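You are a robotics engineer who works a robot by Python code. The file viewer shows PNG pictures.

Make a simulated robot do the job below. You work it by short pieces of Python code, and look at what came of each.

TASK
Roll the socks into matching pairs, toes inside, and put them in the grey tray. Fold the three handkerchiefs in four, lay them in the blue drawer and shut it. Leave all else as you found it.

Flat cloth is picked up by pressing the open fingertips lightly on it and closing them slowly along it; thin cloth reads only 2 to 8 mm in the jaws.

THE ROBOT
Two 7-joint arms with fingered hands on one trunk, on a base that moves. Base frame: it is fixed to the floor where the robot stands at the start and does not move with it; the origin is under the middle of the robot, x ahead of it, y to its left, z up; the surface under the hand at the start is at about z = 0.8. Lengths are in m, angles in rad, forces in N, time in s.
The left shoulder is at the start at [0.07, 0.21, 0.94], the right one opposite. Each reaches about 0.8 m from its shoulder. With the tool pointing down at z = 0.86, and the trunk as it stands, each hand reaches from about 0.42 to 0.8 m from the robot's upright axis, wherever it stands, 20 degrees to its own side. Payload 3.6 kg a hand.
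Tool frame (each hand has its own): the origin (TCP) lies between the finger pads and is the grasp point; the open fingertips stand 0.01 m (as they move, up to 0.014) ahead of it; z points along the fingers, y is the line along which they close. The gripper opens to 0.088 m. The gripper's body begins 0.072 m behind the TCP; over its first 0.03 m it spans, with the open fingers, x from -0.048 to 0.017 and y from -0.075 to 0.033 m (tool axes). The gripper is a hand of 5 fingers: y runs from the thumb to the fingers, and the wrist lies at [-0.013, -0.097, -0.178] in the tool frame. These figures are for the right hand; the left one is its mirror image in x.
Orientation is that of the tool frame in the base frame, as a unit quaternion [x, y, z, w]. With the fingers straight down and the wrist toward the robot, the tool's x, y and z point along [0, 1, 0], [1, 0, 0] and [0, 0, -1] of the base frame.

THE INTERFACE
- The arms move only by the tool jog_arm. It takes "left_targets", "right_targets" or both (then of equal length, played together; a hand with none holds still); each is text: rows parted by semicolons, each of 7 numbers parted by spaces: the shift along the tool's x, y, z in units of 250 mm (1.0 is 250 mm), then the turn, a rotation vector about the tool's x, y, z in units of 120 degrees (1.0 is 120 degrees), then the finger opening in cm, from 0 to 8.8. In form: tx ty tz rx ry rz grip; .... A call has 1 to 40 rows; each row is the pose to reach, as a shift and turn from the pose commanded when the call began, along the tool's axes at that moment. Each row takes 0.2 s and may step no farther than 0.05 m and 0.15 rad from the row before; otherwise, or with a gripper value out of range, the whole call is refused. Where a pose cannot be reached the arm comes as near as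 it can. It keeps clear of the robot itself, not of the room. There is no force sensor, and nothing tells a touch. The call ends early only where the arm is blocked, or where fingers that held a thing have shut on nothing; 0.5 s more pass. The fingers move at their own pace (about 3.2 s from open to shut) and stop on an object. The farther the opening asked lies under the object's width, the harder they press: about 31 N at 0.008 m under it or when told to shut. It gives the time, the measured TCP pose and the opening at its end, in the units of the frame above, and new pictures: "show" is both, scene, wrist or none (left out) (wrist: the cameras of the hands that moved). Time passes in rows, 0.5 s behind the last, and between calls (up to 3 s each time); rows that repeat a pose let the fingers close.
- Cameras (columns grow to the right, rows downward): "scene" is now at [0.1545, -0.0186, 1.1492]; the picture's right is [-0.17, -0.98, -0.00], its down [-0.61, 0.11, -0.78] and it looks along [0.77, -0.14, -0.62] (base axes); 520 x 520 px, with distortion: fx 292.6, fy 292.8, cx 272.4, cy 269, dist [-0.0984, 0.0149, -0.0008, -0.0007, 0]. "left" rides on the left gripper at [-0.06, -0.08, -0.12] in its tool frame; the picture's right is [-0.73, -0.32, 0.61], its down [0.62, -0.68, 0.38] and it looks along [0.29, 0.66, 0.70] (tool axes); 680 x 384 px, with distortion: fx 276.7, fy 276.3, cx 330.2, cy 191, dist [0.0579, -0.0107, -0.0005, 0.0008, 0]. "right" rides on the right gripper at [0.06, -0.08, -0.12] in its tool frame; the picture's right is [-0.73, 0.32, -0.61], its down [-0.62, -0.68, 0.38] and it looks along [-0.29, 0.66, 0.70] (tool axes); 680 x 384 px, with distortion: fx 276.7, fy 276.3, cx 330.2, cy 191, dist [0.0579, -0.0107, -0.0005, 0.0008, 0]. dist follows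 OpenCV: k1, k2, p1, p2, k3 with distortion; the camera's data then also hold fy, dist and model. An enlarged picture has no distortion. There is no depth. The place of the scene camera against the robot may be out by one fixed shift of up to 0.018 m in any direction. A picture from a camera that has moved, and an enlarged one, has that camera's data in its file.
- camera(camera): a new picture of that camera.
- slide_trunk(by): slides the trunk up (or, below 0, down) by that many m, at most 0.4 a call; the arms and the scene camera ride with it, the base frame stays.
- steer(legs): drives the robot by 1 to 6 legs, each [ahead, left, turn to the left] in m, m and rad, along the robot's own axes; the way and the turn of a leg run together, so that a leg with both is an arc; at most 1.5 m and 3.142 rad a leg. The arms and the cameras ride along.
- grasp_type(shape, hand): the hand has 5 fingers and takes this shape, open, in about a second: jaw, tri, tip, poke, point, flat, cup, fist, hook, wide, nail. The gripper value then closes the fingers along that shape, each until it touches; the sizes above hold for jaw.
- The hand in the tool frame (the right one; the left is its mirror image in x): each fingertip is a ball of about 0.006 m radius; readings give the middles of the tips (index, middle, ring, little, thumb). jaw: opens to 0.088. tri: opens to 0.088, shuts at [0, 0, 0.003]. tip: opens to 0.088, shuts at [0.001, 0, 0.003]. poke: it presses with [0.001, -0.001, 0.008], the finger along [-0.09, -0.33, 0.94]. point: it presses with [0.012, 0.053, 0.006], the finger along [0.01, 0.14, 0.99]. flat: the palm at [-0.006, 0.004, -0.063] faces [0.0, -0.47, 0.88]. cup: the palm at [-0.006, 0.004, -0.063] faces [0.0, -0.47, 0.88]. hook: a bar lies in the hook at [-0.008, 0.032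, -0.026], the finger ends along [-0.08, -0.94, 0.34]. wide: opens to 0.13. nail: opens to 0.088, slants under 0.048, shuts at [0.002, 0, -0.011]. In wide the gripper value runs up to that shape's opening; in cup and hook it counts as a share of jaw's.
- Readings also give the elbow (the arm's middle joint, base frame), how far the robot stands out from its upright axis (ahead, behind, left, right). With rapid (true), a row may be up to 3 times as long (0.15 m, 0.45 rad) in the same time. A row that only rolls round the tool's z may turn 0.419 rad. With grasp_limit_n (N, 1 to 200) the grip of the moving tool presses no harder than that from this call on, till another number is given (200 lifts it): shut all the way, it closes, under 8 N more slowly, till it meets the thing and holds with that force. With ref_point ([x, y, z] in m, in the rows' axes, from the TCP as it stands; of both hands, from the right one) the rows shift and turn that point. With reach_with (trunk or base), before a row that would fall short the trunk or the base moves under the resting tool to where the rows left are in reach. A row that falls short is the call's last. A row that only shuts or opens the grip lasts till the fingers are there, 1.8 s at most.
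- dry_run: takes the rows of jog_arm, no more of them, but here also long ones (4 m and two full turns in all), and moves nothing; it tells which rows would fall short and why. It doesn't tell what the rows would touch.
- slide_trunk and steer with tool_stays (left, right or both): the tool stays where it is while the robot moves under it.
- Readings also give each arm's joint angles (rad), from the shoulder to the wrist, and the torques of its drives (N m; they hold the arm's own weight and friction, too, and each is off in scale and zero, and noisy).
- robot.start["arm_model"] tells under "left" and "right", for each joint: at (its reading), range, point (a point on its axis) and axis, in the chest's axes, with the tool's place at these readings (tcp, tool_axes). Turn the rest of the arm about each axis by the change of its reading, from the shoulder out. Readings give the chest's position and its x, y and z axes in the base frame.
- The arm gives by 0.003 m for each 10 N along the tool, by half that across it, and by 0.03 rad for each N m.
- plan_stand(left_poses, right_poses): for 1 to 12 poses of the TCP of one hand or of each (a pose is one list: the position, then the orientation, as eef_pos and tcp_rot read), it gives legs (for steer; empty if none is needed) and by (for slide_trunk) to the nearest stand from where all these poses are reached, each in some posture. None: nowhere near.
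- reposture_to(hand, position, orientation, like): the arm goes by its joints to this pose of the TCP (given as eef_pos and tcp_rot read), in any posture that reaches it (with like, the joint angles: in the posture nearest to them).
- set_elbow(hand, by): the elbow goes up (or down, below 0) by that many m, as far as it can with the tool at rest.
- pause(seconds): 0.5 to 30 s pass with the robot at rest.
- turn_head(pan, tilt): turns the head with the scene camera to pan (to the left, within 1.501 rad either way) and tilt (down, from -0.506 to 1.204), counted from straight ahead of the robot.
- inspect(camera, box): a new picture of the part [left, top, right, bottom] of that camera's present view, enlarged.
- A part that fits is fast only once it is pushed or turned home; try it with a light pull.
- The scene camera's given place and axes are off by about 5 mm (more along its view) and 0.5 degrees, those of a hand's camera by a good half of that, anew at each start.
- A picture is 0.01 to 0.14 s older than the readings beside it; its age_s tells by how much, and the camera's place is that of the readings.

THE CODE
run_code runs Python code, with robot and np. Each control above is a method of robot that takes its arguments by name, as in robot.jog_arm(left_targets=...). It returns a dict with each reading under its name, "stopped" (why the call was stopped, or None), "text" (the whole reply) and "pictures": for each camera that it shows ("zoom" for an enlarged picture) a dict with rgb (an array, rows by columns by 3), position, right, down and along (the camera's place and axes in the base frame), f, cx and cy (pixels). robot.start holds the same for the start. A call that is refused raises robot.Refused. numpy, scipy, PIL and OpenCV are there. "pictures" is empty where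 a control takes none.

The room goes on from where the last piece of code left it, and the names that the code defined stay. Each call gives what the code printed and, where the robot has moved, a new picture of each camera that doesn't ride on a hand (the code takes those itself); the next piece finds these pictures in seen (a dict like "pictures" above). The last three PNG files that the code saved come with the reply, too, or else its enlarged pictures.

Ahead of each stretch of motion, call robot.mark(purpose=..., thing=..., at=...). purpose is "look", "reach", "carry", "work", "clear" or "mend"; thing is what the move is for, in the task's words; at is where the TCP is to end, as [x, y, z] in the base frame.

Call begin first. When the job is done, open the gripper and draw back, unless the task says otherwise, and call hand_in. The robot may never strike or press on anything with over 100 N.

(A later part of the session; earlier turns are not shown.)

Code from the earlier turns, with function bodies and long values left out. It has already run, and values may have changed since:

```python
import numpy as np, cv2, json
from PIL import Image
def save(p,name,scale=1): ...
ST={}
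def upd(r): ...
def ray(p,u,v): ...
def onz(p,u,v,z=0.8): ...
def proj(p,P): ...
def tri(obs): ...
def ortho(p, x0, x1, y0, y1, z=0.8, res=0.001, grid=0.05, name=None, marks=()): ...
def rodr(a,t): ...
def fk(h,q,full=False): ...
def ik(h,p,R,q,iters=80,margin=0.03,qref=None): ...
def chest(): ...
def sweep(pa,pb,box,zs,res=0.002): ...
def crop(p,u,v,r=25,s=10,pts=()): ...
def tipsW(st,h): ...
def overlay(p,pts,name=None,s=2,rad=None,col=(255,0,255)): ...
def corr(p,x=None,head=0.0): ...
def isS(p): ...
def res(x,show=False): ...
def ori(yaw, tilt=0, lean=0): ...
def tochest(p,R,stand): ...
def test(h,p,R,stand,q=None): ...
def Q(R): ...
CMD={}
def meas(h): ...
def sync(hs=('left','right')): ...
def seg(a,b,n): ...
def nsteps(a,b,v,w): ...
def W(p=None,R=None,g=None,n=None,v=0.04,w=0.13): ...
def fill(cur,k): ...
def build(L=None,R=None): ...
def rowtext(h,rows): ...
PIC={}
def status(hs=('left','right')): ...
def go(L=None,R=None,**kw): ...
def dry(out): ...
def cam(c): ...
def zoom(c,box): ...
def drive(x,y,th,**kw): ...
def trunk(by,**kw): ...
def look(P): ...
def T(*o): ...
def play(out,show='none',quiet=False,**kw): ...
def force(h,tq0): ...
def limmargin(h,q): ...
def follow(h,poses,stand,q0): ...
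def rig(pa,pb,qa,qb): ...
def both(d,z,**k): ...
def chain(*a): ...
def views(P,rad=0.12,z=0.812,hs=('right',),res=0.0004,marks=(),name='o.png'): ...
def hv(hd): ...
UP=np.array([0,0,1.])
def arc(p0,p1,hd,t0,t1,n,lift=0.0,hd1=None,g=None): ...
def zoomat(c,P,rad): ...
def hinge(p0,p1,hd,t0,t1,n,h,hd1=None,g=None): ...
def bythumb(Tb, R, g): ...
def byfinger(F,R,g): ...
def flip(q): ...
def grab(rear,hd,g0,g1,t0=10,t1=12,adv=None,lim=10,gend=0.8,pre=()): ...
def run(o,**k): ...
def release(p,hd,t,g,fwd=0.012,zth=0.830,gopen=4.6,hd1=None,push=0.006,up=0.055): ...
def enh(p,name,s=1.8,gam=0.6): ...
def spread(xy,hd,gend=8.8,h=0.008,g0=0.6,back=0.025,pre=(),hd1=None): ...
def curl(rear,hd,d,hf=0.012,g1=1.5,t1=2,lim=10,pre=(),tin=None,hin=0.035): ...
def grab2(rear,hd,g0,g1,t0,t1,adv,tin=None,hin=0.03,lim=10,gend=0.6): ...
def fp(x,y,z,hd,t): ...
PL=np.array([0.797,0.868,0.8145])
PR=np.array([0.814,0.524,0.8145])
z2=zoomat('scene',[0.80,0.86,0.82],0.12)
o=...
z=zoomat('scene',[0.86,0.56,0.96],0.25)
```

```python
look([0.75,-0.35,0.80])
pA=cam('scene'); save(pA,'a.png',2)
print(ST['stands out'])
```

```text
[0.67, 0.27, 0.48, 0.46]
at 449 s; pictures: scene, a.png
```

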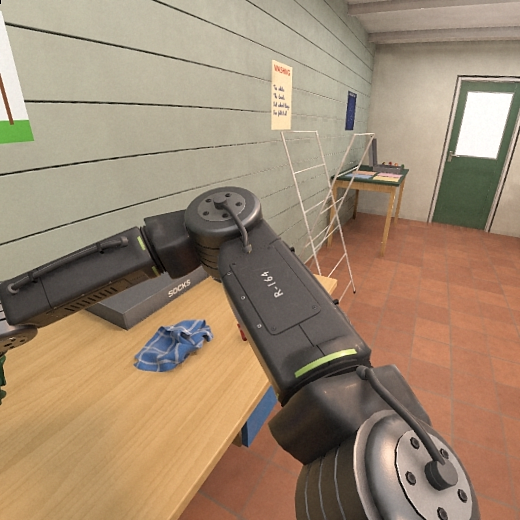

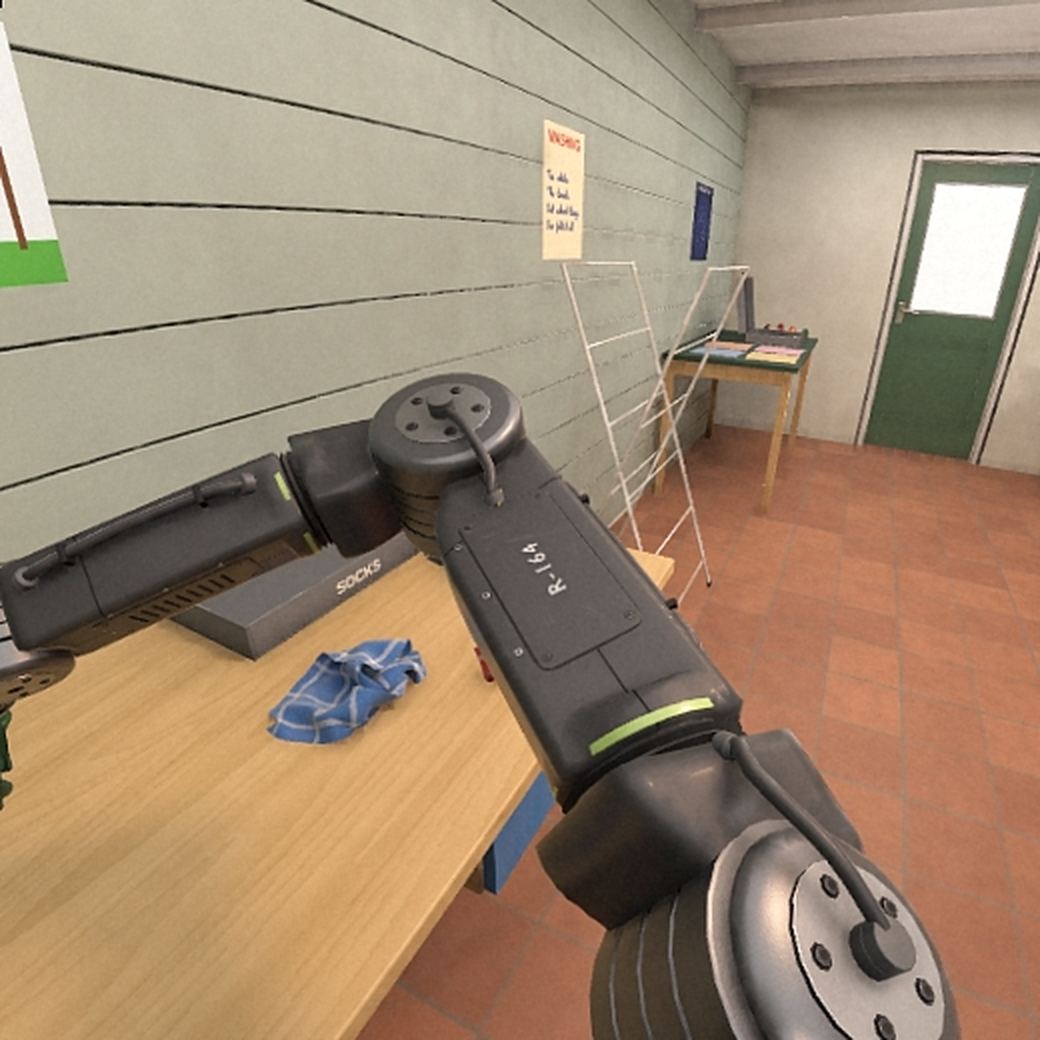

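```python
print(onz(pA,709/2,585/2,0.0))
robot.mark(purpose='carry',thing='rolled socks (green and purple)',at=[0.89,-0.21,0.98])
upd(robot.turn_head(pan=-0.08,tilt=0.62))
drive(0.262,-0.06,-0.046)
status()
pB=cam('scene'); save(pB,'a.png',2)
```

```text
[ 0.5571 -1.8219  0.    ]
stand [0.2593, -0.0738, -0.045] None
left p [0.8884 0.0497 0.9804] err mm [0. 0. 0.] 0.0deg w 0.0111 q [ 2.07  0.78 -2.16  1.77  1.17 -0.55  0.92] elb [0.564, 0.324, 1.199]
right p [ 0.8878 -0.2214  0.9789] err mm [0. 0. 0.] 0.0deg w 0.0185 q [ 2.01  0.68 -2.09  1.73  1.06 -0.67  1.11] elb [0.55, -0.468, 1.196]
at 465 s; pictures: scene, a.png
```

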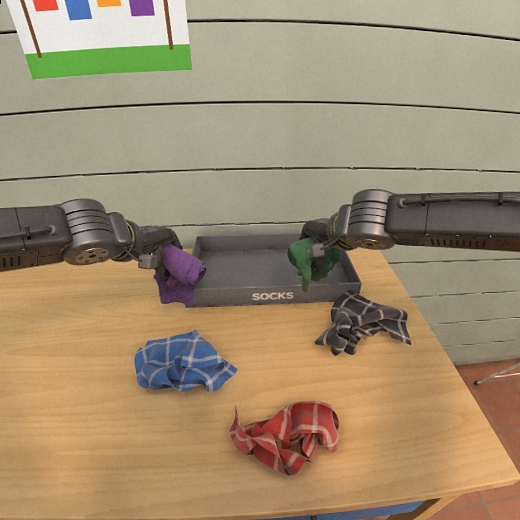

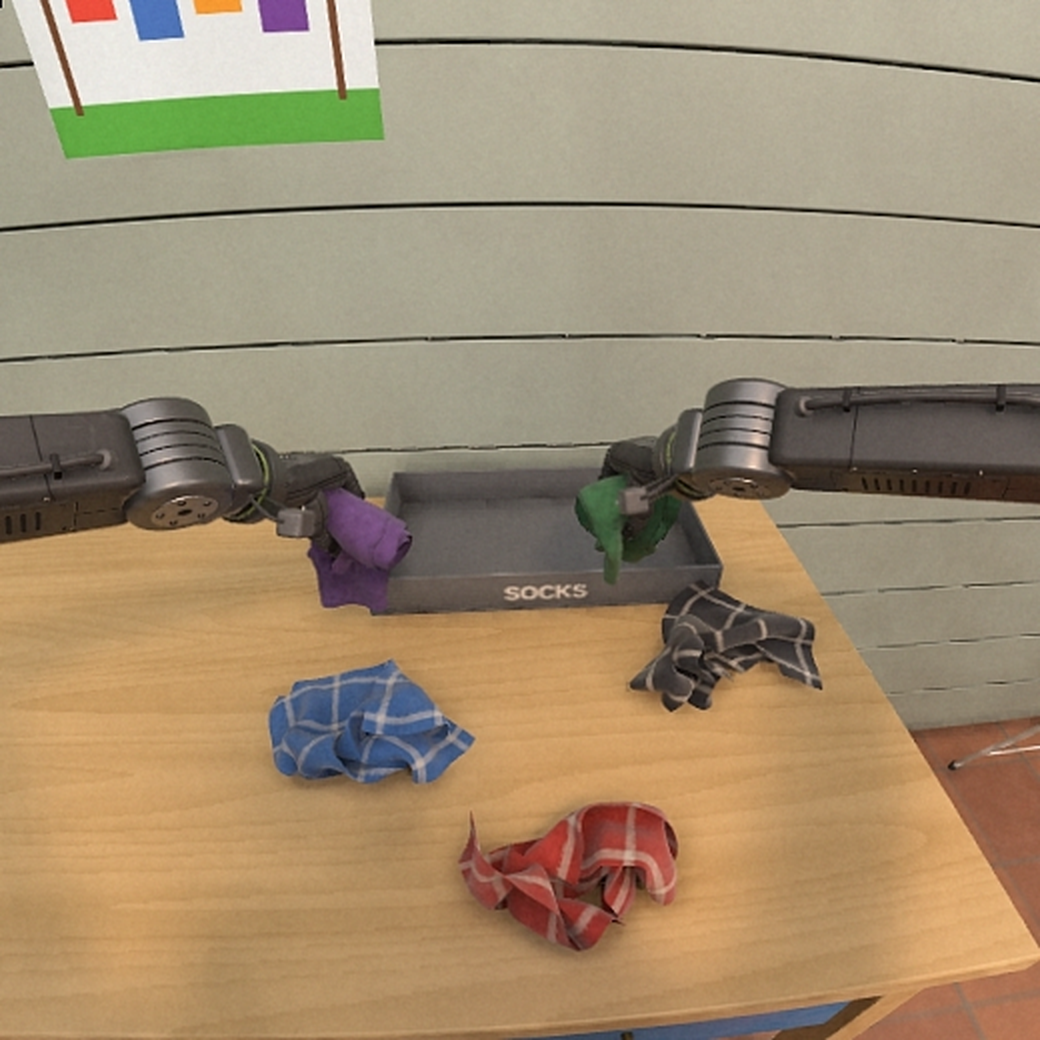

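```python
for nm,(u,v,z) in dict(fl=(372,614,0.802),fr=(720,566,0.865),bl=(394,473,0.865),ftop=(545,571,0.865),fbot=(545,608,0.802),btop=(545,470,0.865),bfloor=(545,497,0.806)).items(): print(nm,onz(pB,u/2,v/2,z))
HK1={c:zoomat('scene',P,0.15) for c,P in dict(blue=[0.80,0.05,0.82],red=[0.64,-0.14,0.82],black=[0.85,-0.34,0.82]).items()}
zl=zoomat('scene',[0.888,0.05,0.96],0.09); zr=zoomat('scene',[0.888,-0.22,0.96],0.09)
a=overlay(zl,tipsW(ST,'left'),s=1.3); b=overlay(zr,tipsW(ST,'right'),s=1.3)
Image.fromarray(np.hstack([a[:670,:670],b[:670,:670]])).save('a.png')
cl=cam('left'); cr=cam('right'); enh(cl,'b.png',1.3)
print(zl['rgb'].shape)
```

```text
fl [0.9702 0.0628 0.802 ]
fr [ 0.9347 -0.3665  0.865 ]
bl [1.2149 0.0453 0.865 ]
ftop [ 0.9521 -0.1535  0.865 ]
fbot [ 0.9554 -0.1542  0.802 ]
btop [ 1.195  -0.1849  0.865 ]
bfloor [ 1.2114 -0.1872  0.806 ]
(520, 520, 3)
at 466 s; pictures: a.png, b.png
```

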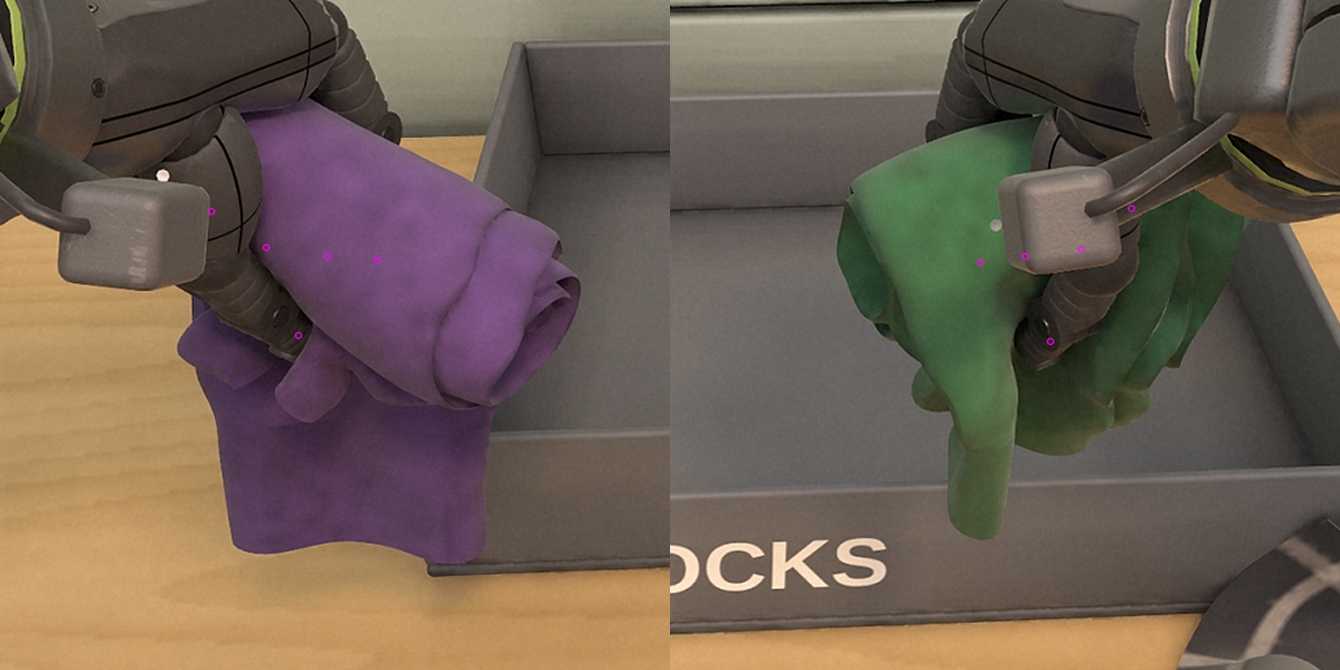

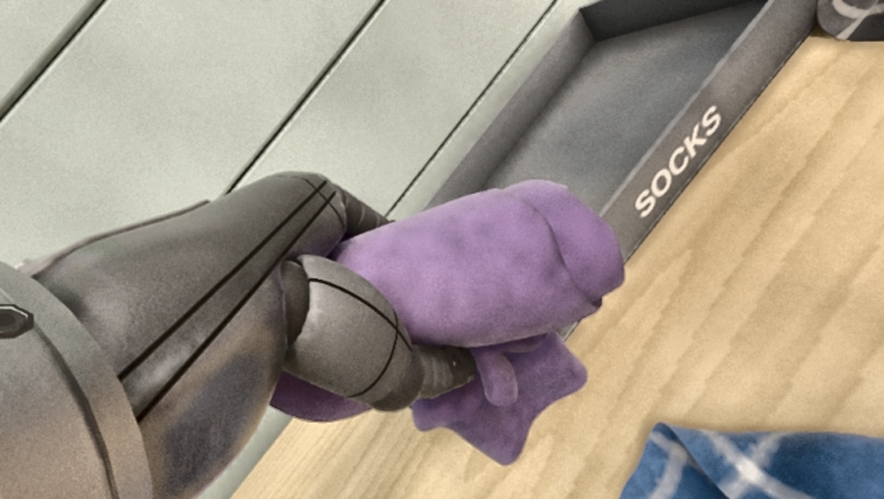

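```python
for cz in (1.10,1.05,1.0):
  for bx in (0.2593,0.282):
    for tilt,X in ((14,1.065),(18,1.07)):
        st=(bx,-0.074,-0.045,cz); out=[]
        for h,P,yw in (('right',[X-0.015,-0.245,0.822],-3),('left',[X,-0.04,0.822],-8)):
            P0=CMD[h][0]; P1=np.array(P)+[-0.03,0,0.13]
            R0=CMD[h][1]; R1=ori(yw,tilt)
            poses=[(s[0],s[1]) for s in seg([P0,R0,0],[P1,R1,0],8)]+[(s[0],s[1]) for s in seg([P1,R1,0],[np.array(P),R1,0],5)]
            Qs,E=follow(h,poses,st,ST[h+'_joint angles'])
            out.append((h[0],float(round(E.max()*1000,1)),Qs[-1].round(2).tolist()))
        print(cz,bx,tilt,X,out)
```

```text
1.1 0.2593 14 1.065 [('r', 16.2, [1.43, 0.04, -2.12, 0.33, 1.58, -0.44, 0.62]), ('l', 44.3, [1.33, -0.15, -1.95, 0.06, 1.71, -0.46, 0.25])]
1.1 0.2593 18 1.07 [('r', 7.7, [1.36, -0.04, -1.99, 0.14, 1.54, -0.38, 0.49]), ('l', 31.6, [1.38, -0.08, -2.13, 0.24, 1.59, -0.36, 0.57])]
1.1 0.282 14 1.065 [('r', 0.0, [1.49, 0.15, -2.08, 0.61, 1.23, -0.48, 0.95]), ('l', 2.8, [1.38, -0.11, -1.94, 0.19, 1.53, -0.47, 0.45])]
1.1 0.282 18 1.07 [('r', 0.0, [1.48, 0.17, -2.1, 0.65, 1.03, -0.44, 1.15]), ('l', 0.3, [1.39, -0.07, -1.99, 0.28, 1.38, -0.39, 0.64])]
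1.05 0.2593 14 1.065 [('r', 0.6, [1.47, -0.02, -1.93, 0.19, 1.59, -0.55, 0.4]), ('l', 29.8, [1.49, -0.04, -2.04, 0.32, 1.63, -0.52, 0.49])]
1.05 0.2593 18 1.07 [('r', 0.1, [1.5, 0.07, -2.02, 0.4, 1.4, -0.47, 0.7]), ('l', 22.1, [1.47, -0.06, -2.06, 0.28, 1.59, -0.44, 0.52])]
1.05 0.282 14 1.065 [('r', 0.0, [1.61, 0.2, -2.1, 0.74, 1.27, -0.55, 0.96]), ('l', 0.0, [1.54, 0.01, -2.06, 0.48, 1.48, -0.53, 0.67])]
1.05 0.282 18 1.07 [('r', 0.0, [1.61, 0.22, -2.12, 0.78, 1.09, -0.51, 1.13]), ('l', 0.0, [1.55, 0.04, -2.1, 0.56, 1.32, -0.46, 0.87])]
1.0 0.2593 14 1.065 [('r', 0.0, [1.61, 0.08, -2.02, 0.43, 1.56, -0.61, 0.56]), ('l', 20.3, [1.57, -0.04, -2.01, 0.31, 1.67, -0.6, 0.43])]
1.0 0.2593 18 1.07 [('r', 0.0, [1.62, 0.12, -2.07, 0.53, 1.43, -0.53, 0.75]), ('l', 12.2, [1.56, -0.05, -2.05, 0.31, 1.64, -0.52, 0.48])]
1.0 0.282 14 1.065 [('r', 0.0, [1.71, 0.22, -2.11, 0.79, 1.36, -0.6, 0.9]), ('l', 0.0, [1.66, 0.04, -2.11, 0.57, 1.56, -0.58, 0.68])]
1.0 0.282 18 1.07 [('r', 0.0, [1.72, 0.24, -2.14, 0.84, 1.21, -0.55, 1.06]), ('l', 0.0, [1.67, 0.07, -2.15, 0.65, 1.41, -0.51, 0.86])]
at 466 s; pictures: none, as the robot has not moved
```

```python
robot.mark(purpose='carry',thing='rolled socks to the grey tray',at=[1.05,-0.24,0.90])
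drive(0.281,-0.08,-0.045)
trunk(-0.045)
CMD['left'][2]=2.6; CMD['right'][2]=2.6
o=build(L=[W(np.array([0.95,0.0,0.975]),ori(-15,15),v=0.03),W(np.array([1.025,-0.04,0.95]),ori(-8,15),v=0.03),W(np.array([1.03,-0.04,0.90]),v=0.02)],
        R=[W(np.array([0.96,-0.235,0.975]),ori(5,15),v=0.03),W(np.array([1.055,-0.245,0.95]),ori(-3,16),v=0.03),W(np.array([1.07,-0.245,0.90]),v=0.02)])
run(o,show='wrist')
z=zoomat('scene',[1.05,-0.14,0.86],0.25); enh(z,'a.png',1.6); enh(PIC['left'],'b.png',1.3); enh(PIC['right'],'c.png',1.3)
```

```text
stand [0.2828, -0.0792, -0.045] None
chest [0.2868, -0.0769, 1.055] None
left p [ 1.0299 -0.04    0.8993] err mm [-0.1  0.  -0.7] 0.2deg w 0.0111 q [ 1.83  0.23 -2.12  1.07  1.2  -0.65  1.12] elb [0.662, 0.164, 1.117]
right p [ 1.0707 -0.2445  0.8994] err mm [ 0.7  0.5 -0.6] 0.2deg w 0.0185 q [ 1.7   0.2  -2.    0.71  1.32 -0.64  0.83] elb [0.647, -0.339, 1.082]
at 472 s; pictures: scene, a.png, b.png, c.png
```

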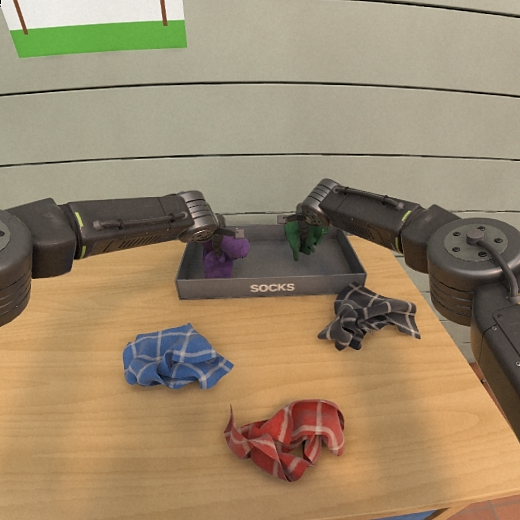

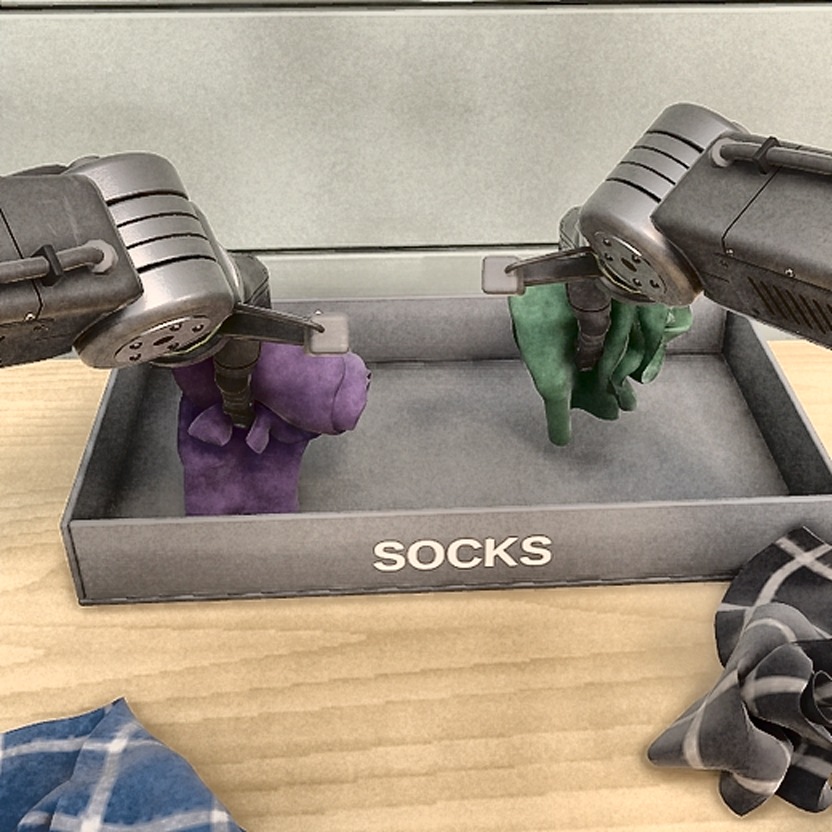

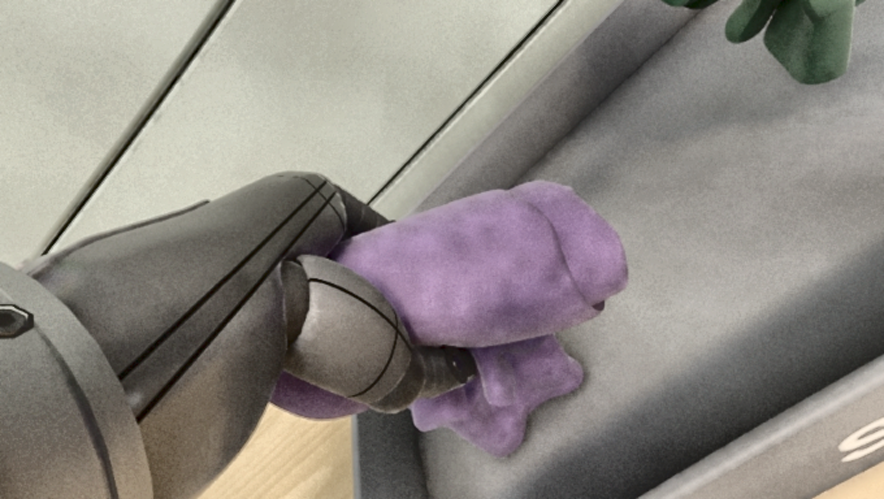

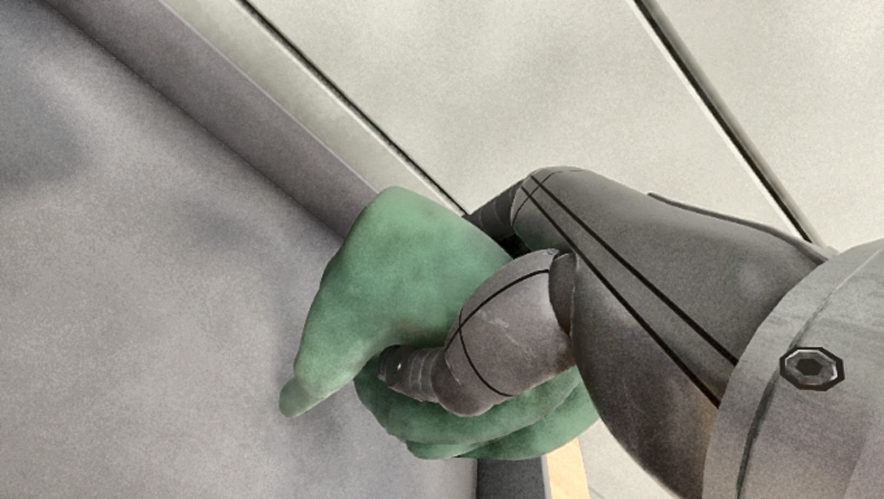

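```python
o=build(L=[W(np.array([1.042,-0.04,0.878]),v=0.012),W(np.array([1.062,-0.042,0.85]),v=0.012),W(np.array([1.072,-0.043,0.826]),ori(-8,16),v=0.01)],
        R=[W(np.array([1.075,-0.245,0.87]),v=0.012),W(np.array([1.052,-0.245,0.846]),ori(-3,12),v=0.012),W(np.array([1.035,-0.245,0.825]),ori(-3,7),v=0.01)])
run(o,show='wrist')
z=zoomat('scene',[1.05,-0.14,0.86],0.25); enh(z,'a.png',1.6); enh(PIC['left'],'b.png',1.3); enh(PIC['right'],'c.png',1.3)
```

```text
left p [ 1.0725 -0.0434  0.8255] err mm [ 0.5 -0.4 -0.5] 0.2deg w 0.0115 q [ 1.54  0.05 -1.98  0.56  1.27 -0.52  0.8 ] elb [0.669, 0.107, 1.034]
right p [ 1.0349 -0.2446  0.8251] err mm [-0.1  0.4  0.1] 0.0deg w 0.0185 q [ 1.63  0.24 -2.04  0.8   1.37 -0.67  0.84] elb [0.646, -0.35, 1.062]
at 478 s; pictures: scene, a.png, b.png, c.png
```

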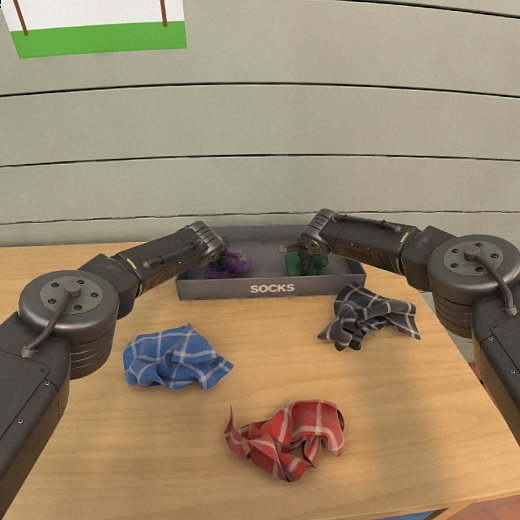

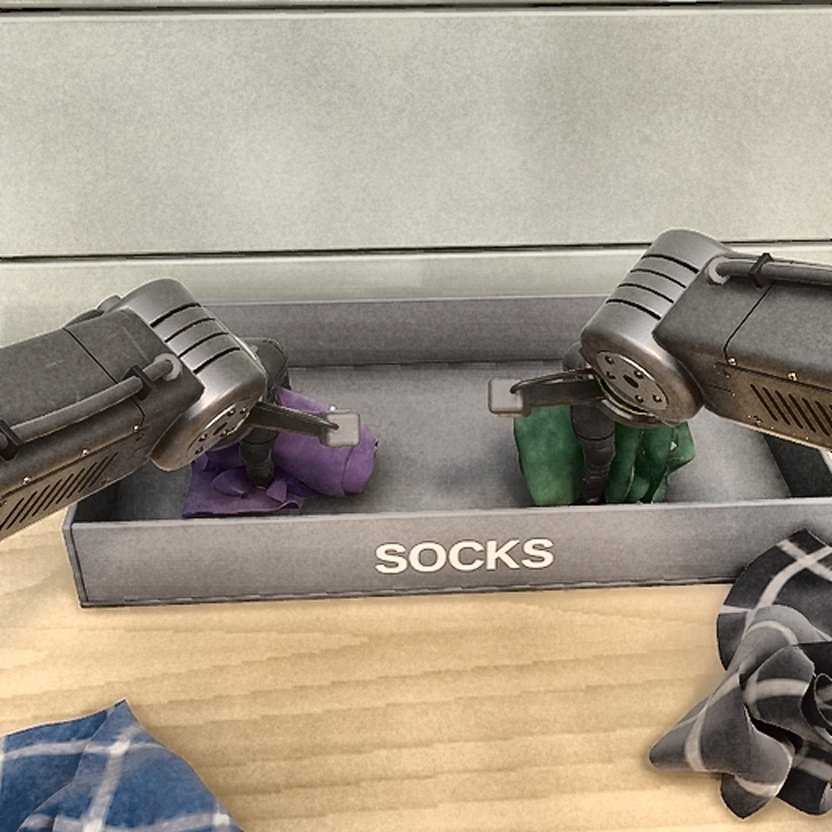

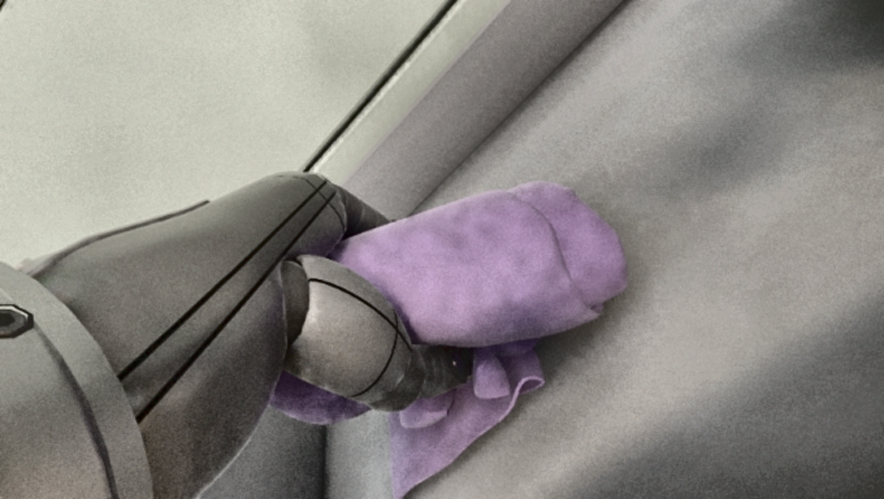

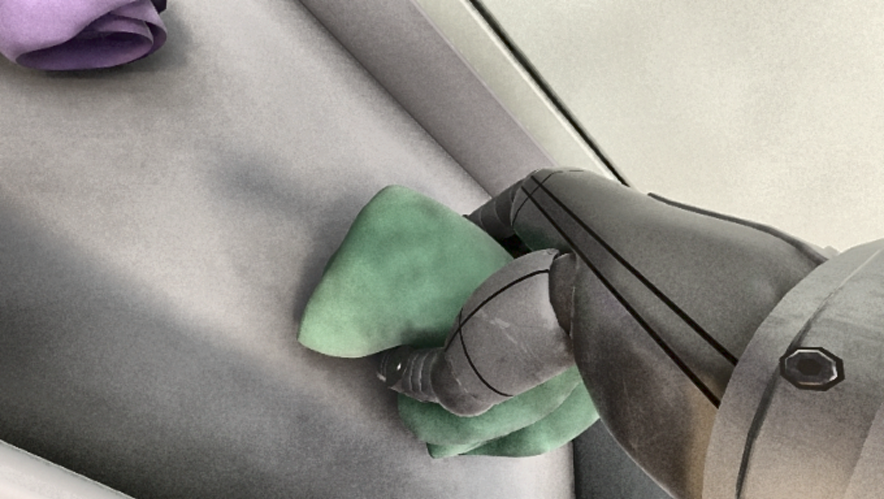

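```python
robot.mark(purpose='clear',thing='rolled socks in the grey tray',at=[1.04,-0.245,0.93])
o=build(L=[W(np.array([1.052,-0.041,0.825]),ori(-8,11),8.0,n=12),W(np.array([1.058,-0.041,0.83]),ori(-8,11),10.0,n=4),W(np.array([1.055,-0.041,0.87]),ori(-8,12),10.5,v=0.012),W(np.array([1.035,-0.04,0.93]),ori(-8,15),v=0.025)],
        R=[W(np.array([1.053,-0.246,0.825]),ori(-3,9),8.0,n=12),W(np.array([1.053,-0.246,0.83]),ori(-3,9),10.0,n=4),W(np.array([1.053,-0.246,0.87]),ori(-3,10),10.5,v=0.012),W(np.array([1.035,-0.245,0.93]),ori(-3,15),v=0.025)])
run(o,show='wrist')
z=zoomat('scene',[1.05,-0.14,0.84],0.25); enh(z,'a.png',1.6); enh(PIC['left'],'b.png',1.3); enh(PIC['right'],'c.png',1.3)
```

```text
left p [ 1.0342 -0.0399  0.9303] err mm [-0.8  0.1  0.3] 0.1deg w 0.104 q [ 1.82  0.25 -2.    1.03  1.24 -0.72  1.  ] elb [0.662, 0.166, 1.12]
right p [ 1.0345 -0.2446  0.9294] err mm [-0.5  0.4 -0.6] 0.3deg w 0.101 q [ 1.84  0.33 -2.06  1.03  1.26 -0.71  1.01] elb [0.631, -0.378, 1.123]
at 484 s; pictures: scene, a.png, b.png, c.png
```

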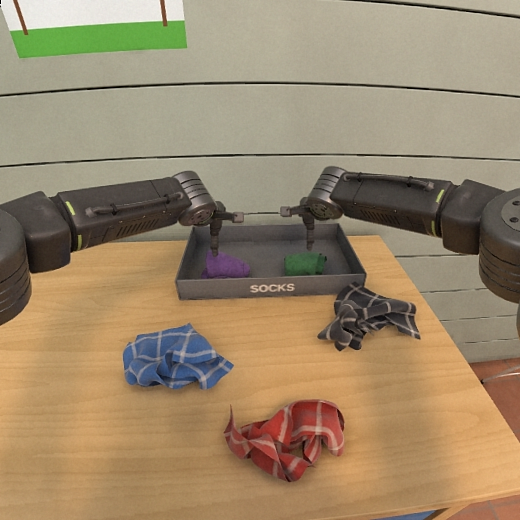

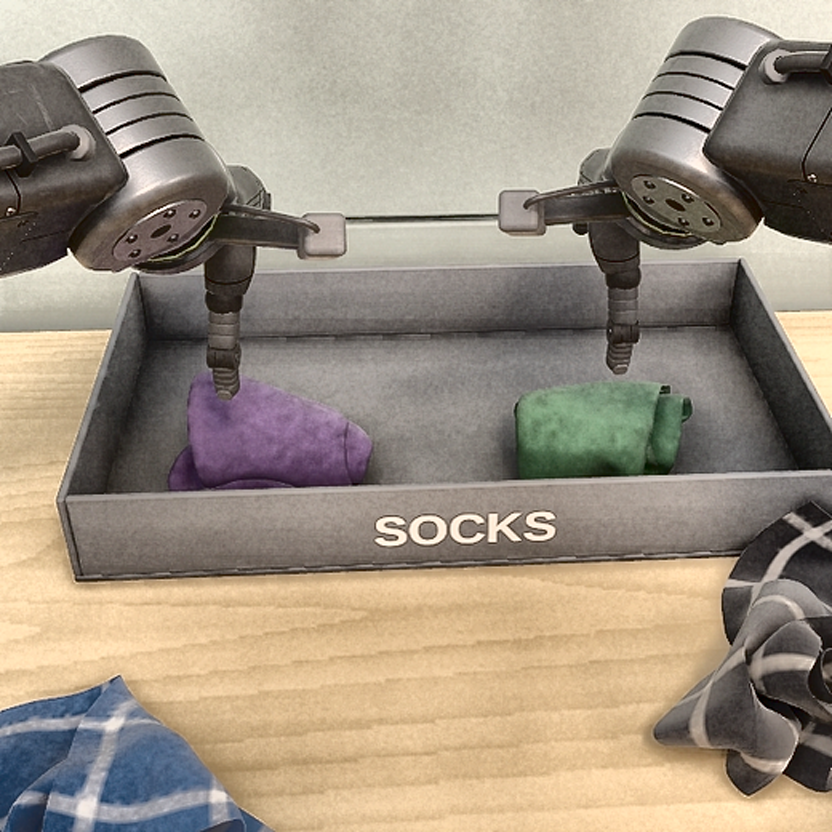

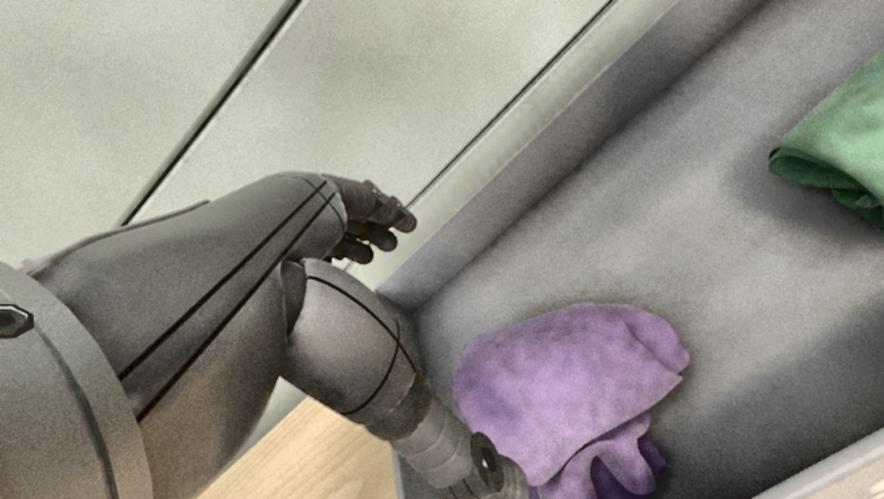

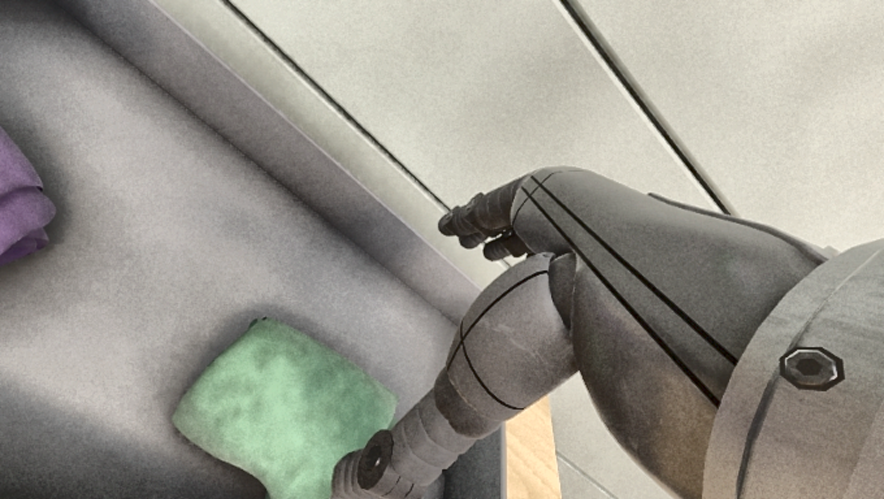

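```python
o=build(L=[W(np.array([0.99,-0.02,0.965]),ori(-12,-5),8.8,v=0.03)],R=[W(np.array([0.99,-0.25,0.965]),ori(5,-5),8.8,v=0.03)])
run(o,show='wrist')
zl=zoomat('left',[1.05,-0.05,0.82],0.12); zr=zoomat('right',[1.05,-0.25,0.82],0.12)
enh(zl,'b.png',1.3); enh(zr,'c.png',1.3)
ims=[]
for p in (cam('left'),cam('right')):
    ortho(p,0.92,1.22,-0.38,0.08,z=0.82,res=0.0006,grid=0.05,name='a.png'); ims.append(np.array(Image.open('a.png')))
Image.fromarray(np.vstack(ims)).save('a.png')
```

```text
left p [ 0.9892 -0.0198  0.9642] err mm [-0.8  0.2 -0.8] 0.2deg w 0.0881 q [ 1.85  0.24 -1.84  0.87  1.65 -1.09  0.49] elb [0.659, 0.162, 1.134]
right p [ 0.9895 -0.2497  0.9645] err mm [-0.5  0.3 -0.5] 0.2deg w 0.081 q [ 1.86  0.31 -1.87  0.84  1.7  -1.08  0.41] elb [0.631, -0.37, 1.134]
at 486 s; pictures: scene, b.png, c.png, a.png
```

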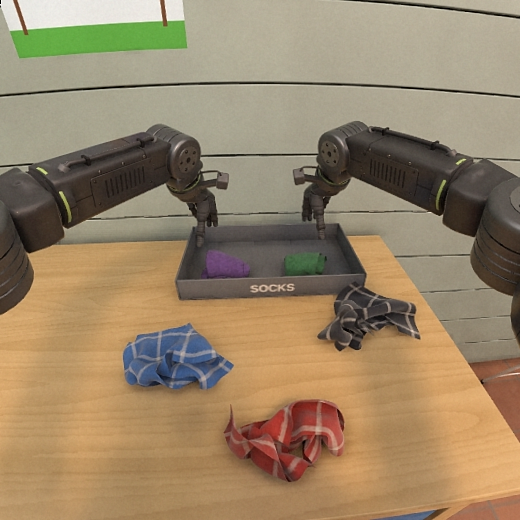

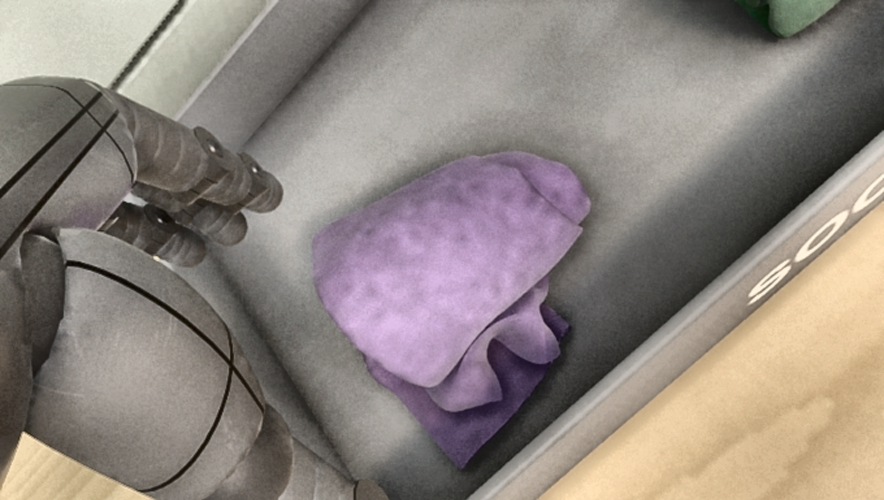

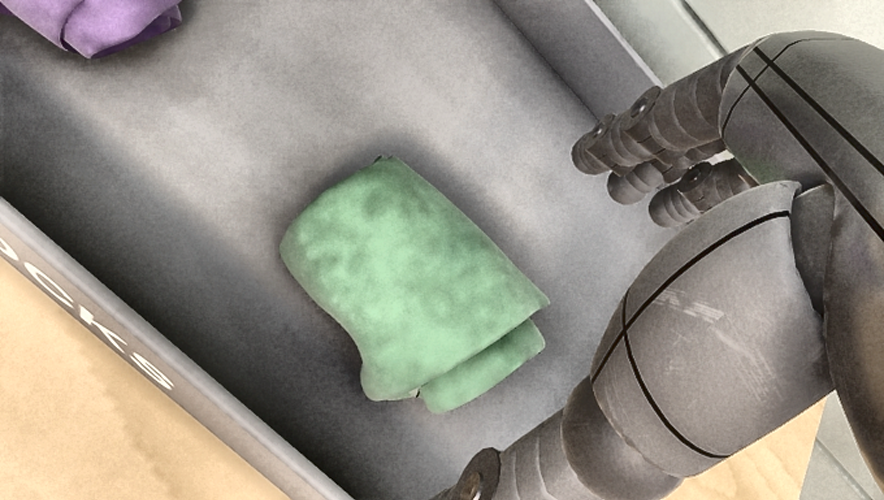

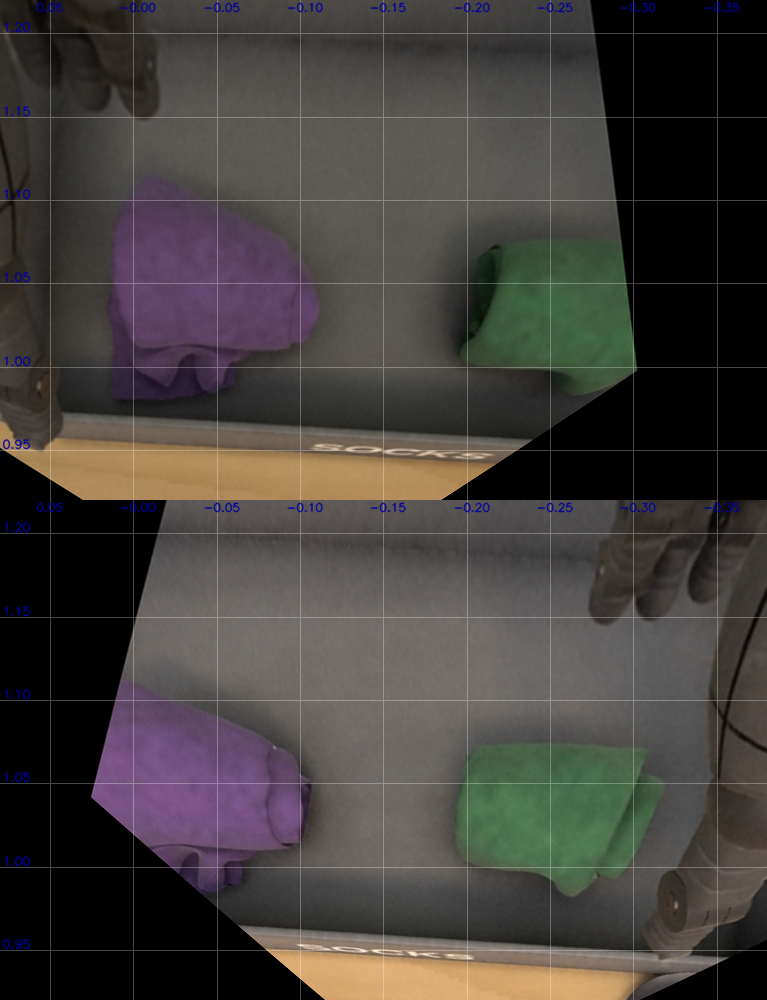

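```python
HP=dict(blue=[0.80,0.055,0.82],red=[0.64,-0.14,0.82],black=[0.85,-0.34,0.82])
HK2={c:zoomat('scene',P,0.135) for c,P in HP.items()}
enh(HK2['blue'],'a.png',2.0,0.8); enh(HK2['red'],'b.png',2.0,0.8); enh(HK2['black'],'c.png',2.0,0.6)
```

```text
at 488 s; pictures: a.png, b.png, c.png
```

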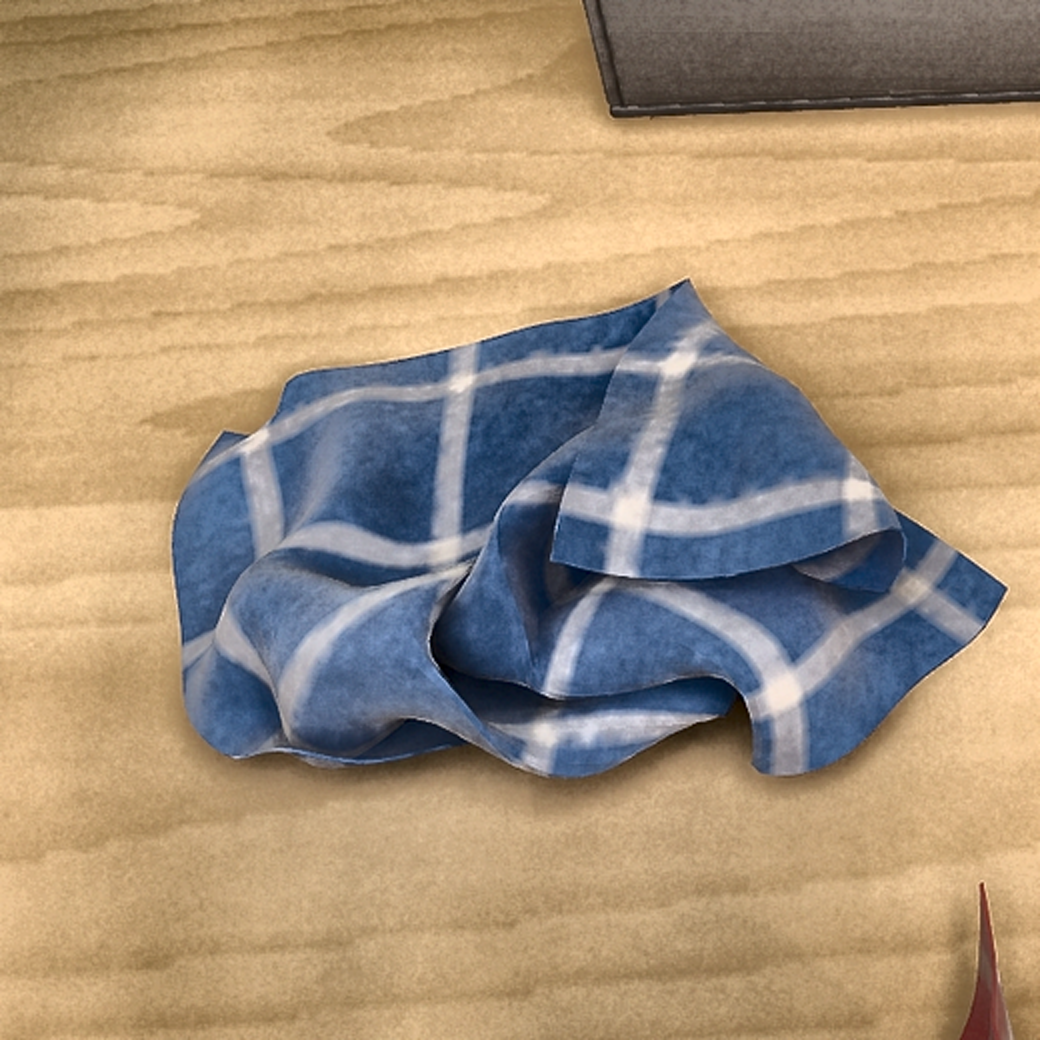

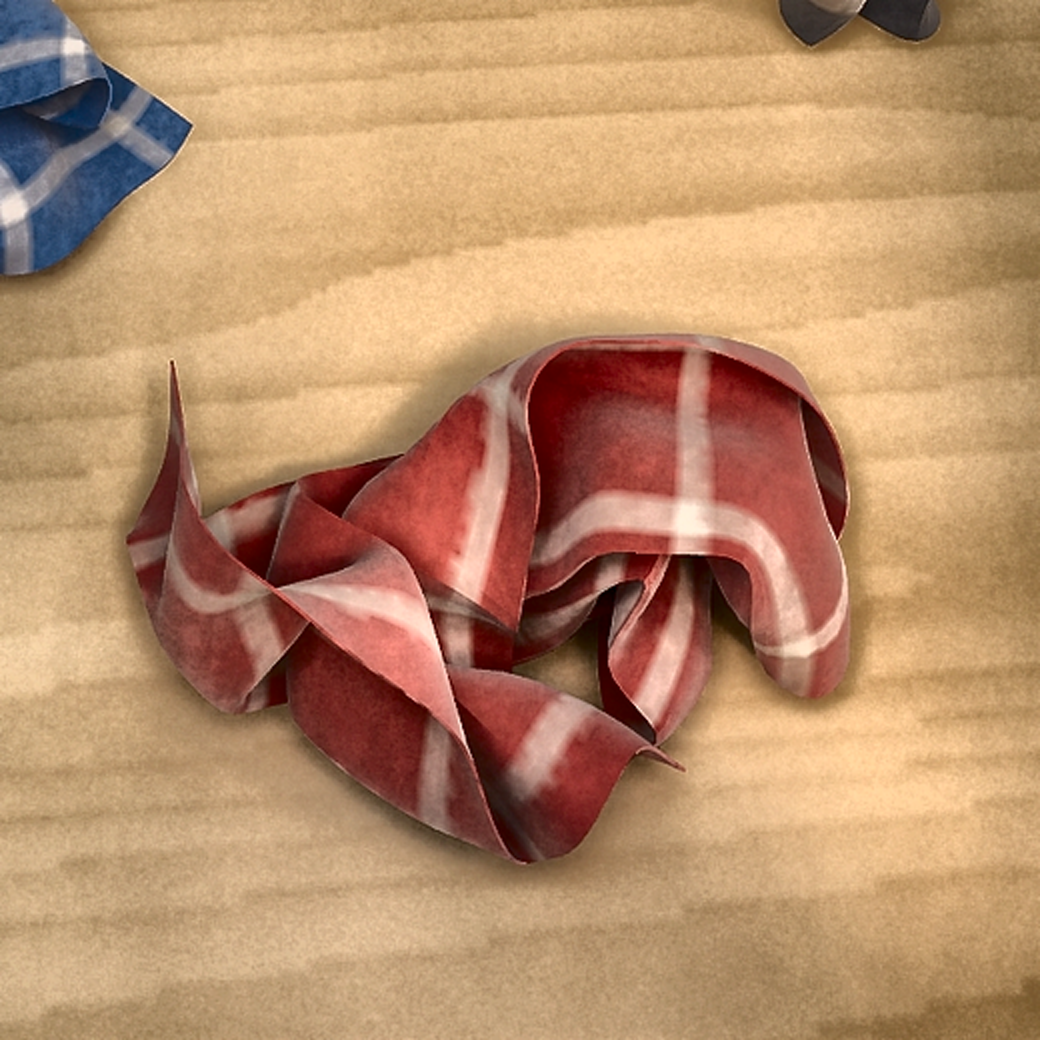

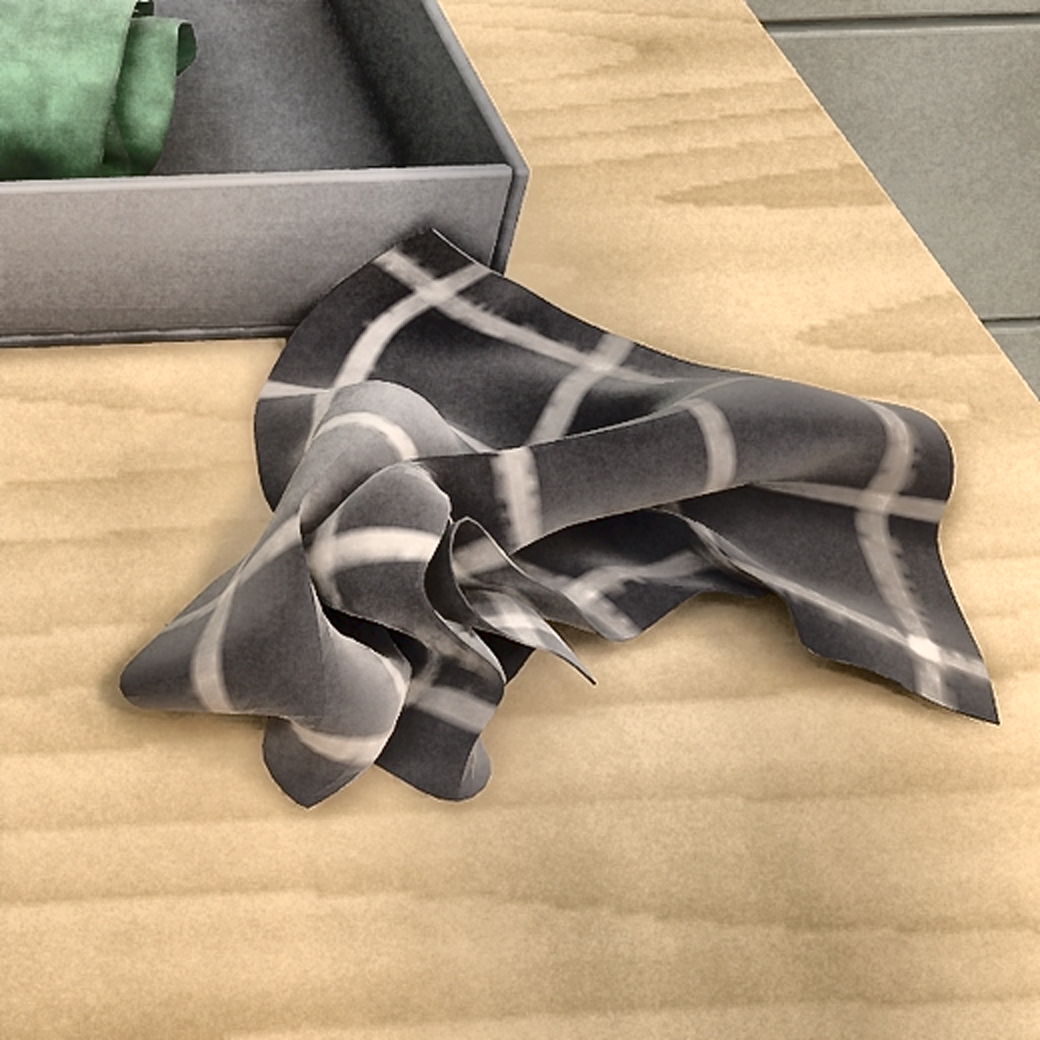

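```python
robot.mark(purpose='reach',thing='blue handkerchief',at=[0.74,-0.08,0.93])
for h in ('right','left'):
    upd(robot.grasp_type(shape='jaw',hand=h)); CMD[h][2]=8.8
drive(0.165,0.10,-0.05)
trunk(0.055)
CMD['left'][2]=CMD['right'][2]=8.8
o=build(L=[W(np.array([0.74,0.13,0.93]),ori(-45,5),4.5,v=0.035)],R=[W(np.array([0.72,-0.09,0.93]),ori(10,0),4.5,v=0.035)])
run(o,show='wrist')
look([0.72,0.07,0.80])
HK3={c:zoomat('scene',P,0.135) for c,P in HP.items()}
zl=zoomat('left',HP['blue'],0.13); zr=zoomat('right',HP['blue'],0.13)
enh(HK3['blue'],'a.png',2.0,0.8); enh(zl,'b.png',1.5,0.8); enh(zr,'c.png',1.5,0.8)
```

```text
stand [0.1682, 0.1033, -0.042] None
chest [0.1685, 0.1051, 1.1112] None
left p [0.7386 0.1304 0.9311] err mm [-1.4  0.4  1.1] 0.2deg w 0.0451 q [ 1.79  0.63 -1.89  1.73  1.38 -0.68  0.5 ] elb [0.509, 0.46, 1.159]
right p [ 0.7195 -0.0907  0.9308] err mm [-0.5 -0.7  0.8] 0.2deg w 0.0455 q [ 1.96  0.84 -2.06  1.89  1.2  -0.88  1.02] elb [0.429, -0.327, 1.182]
at 497 s; pictures: scene, a.png, b.png, c.png
```

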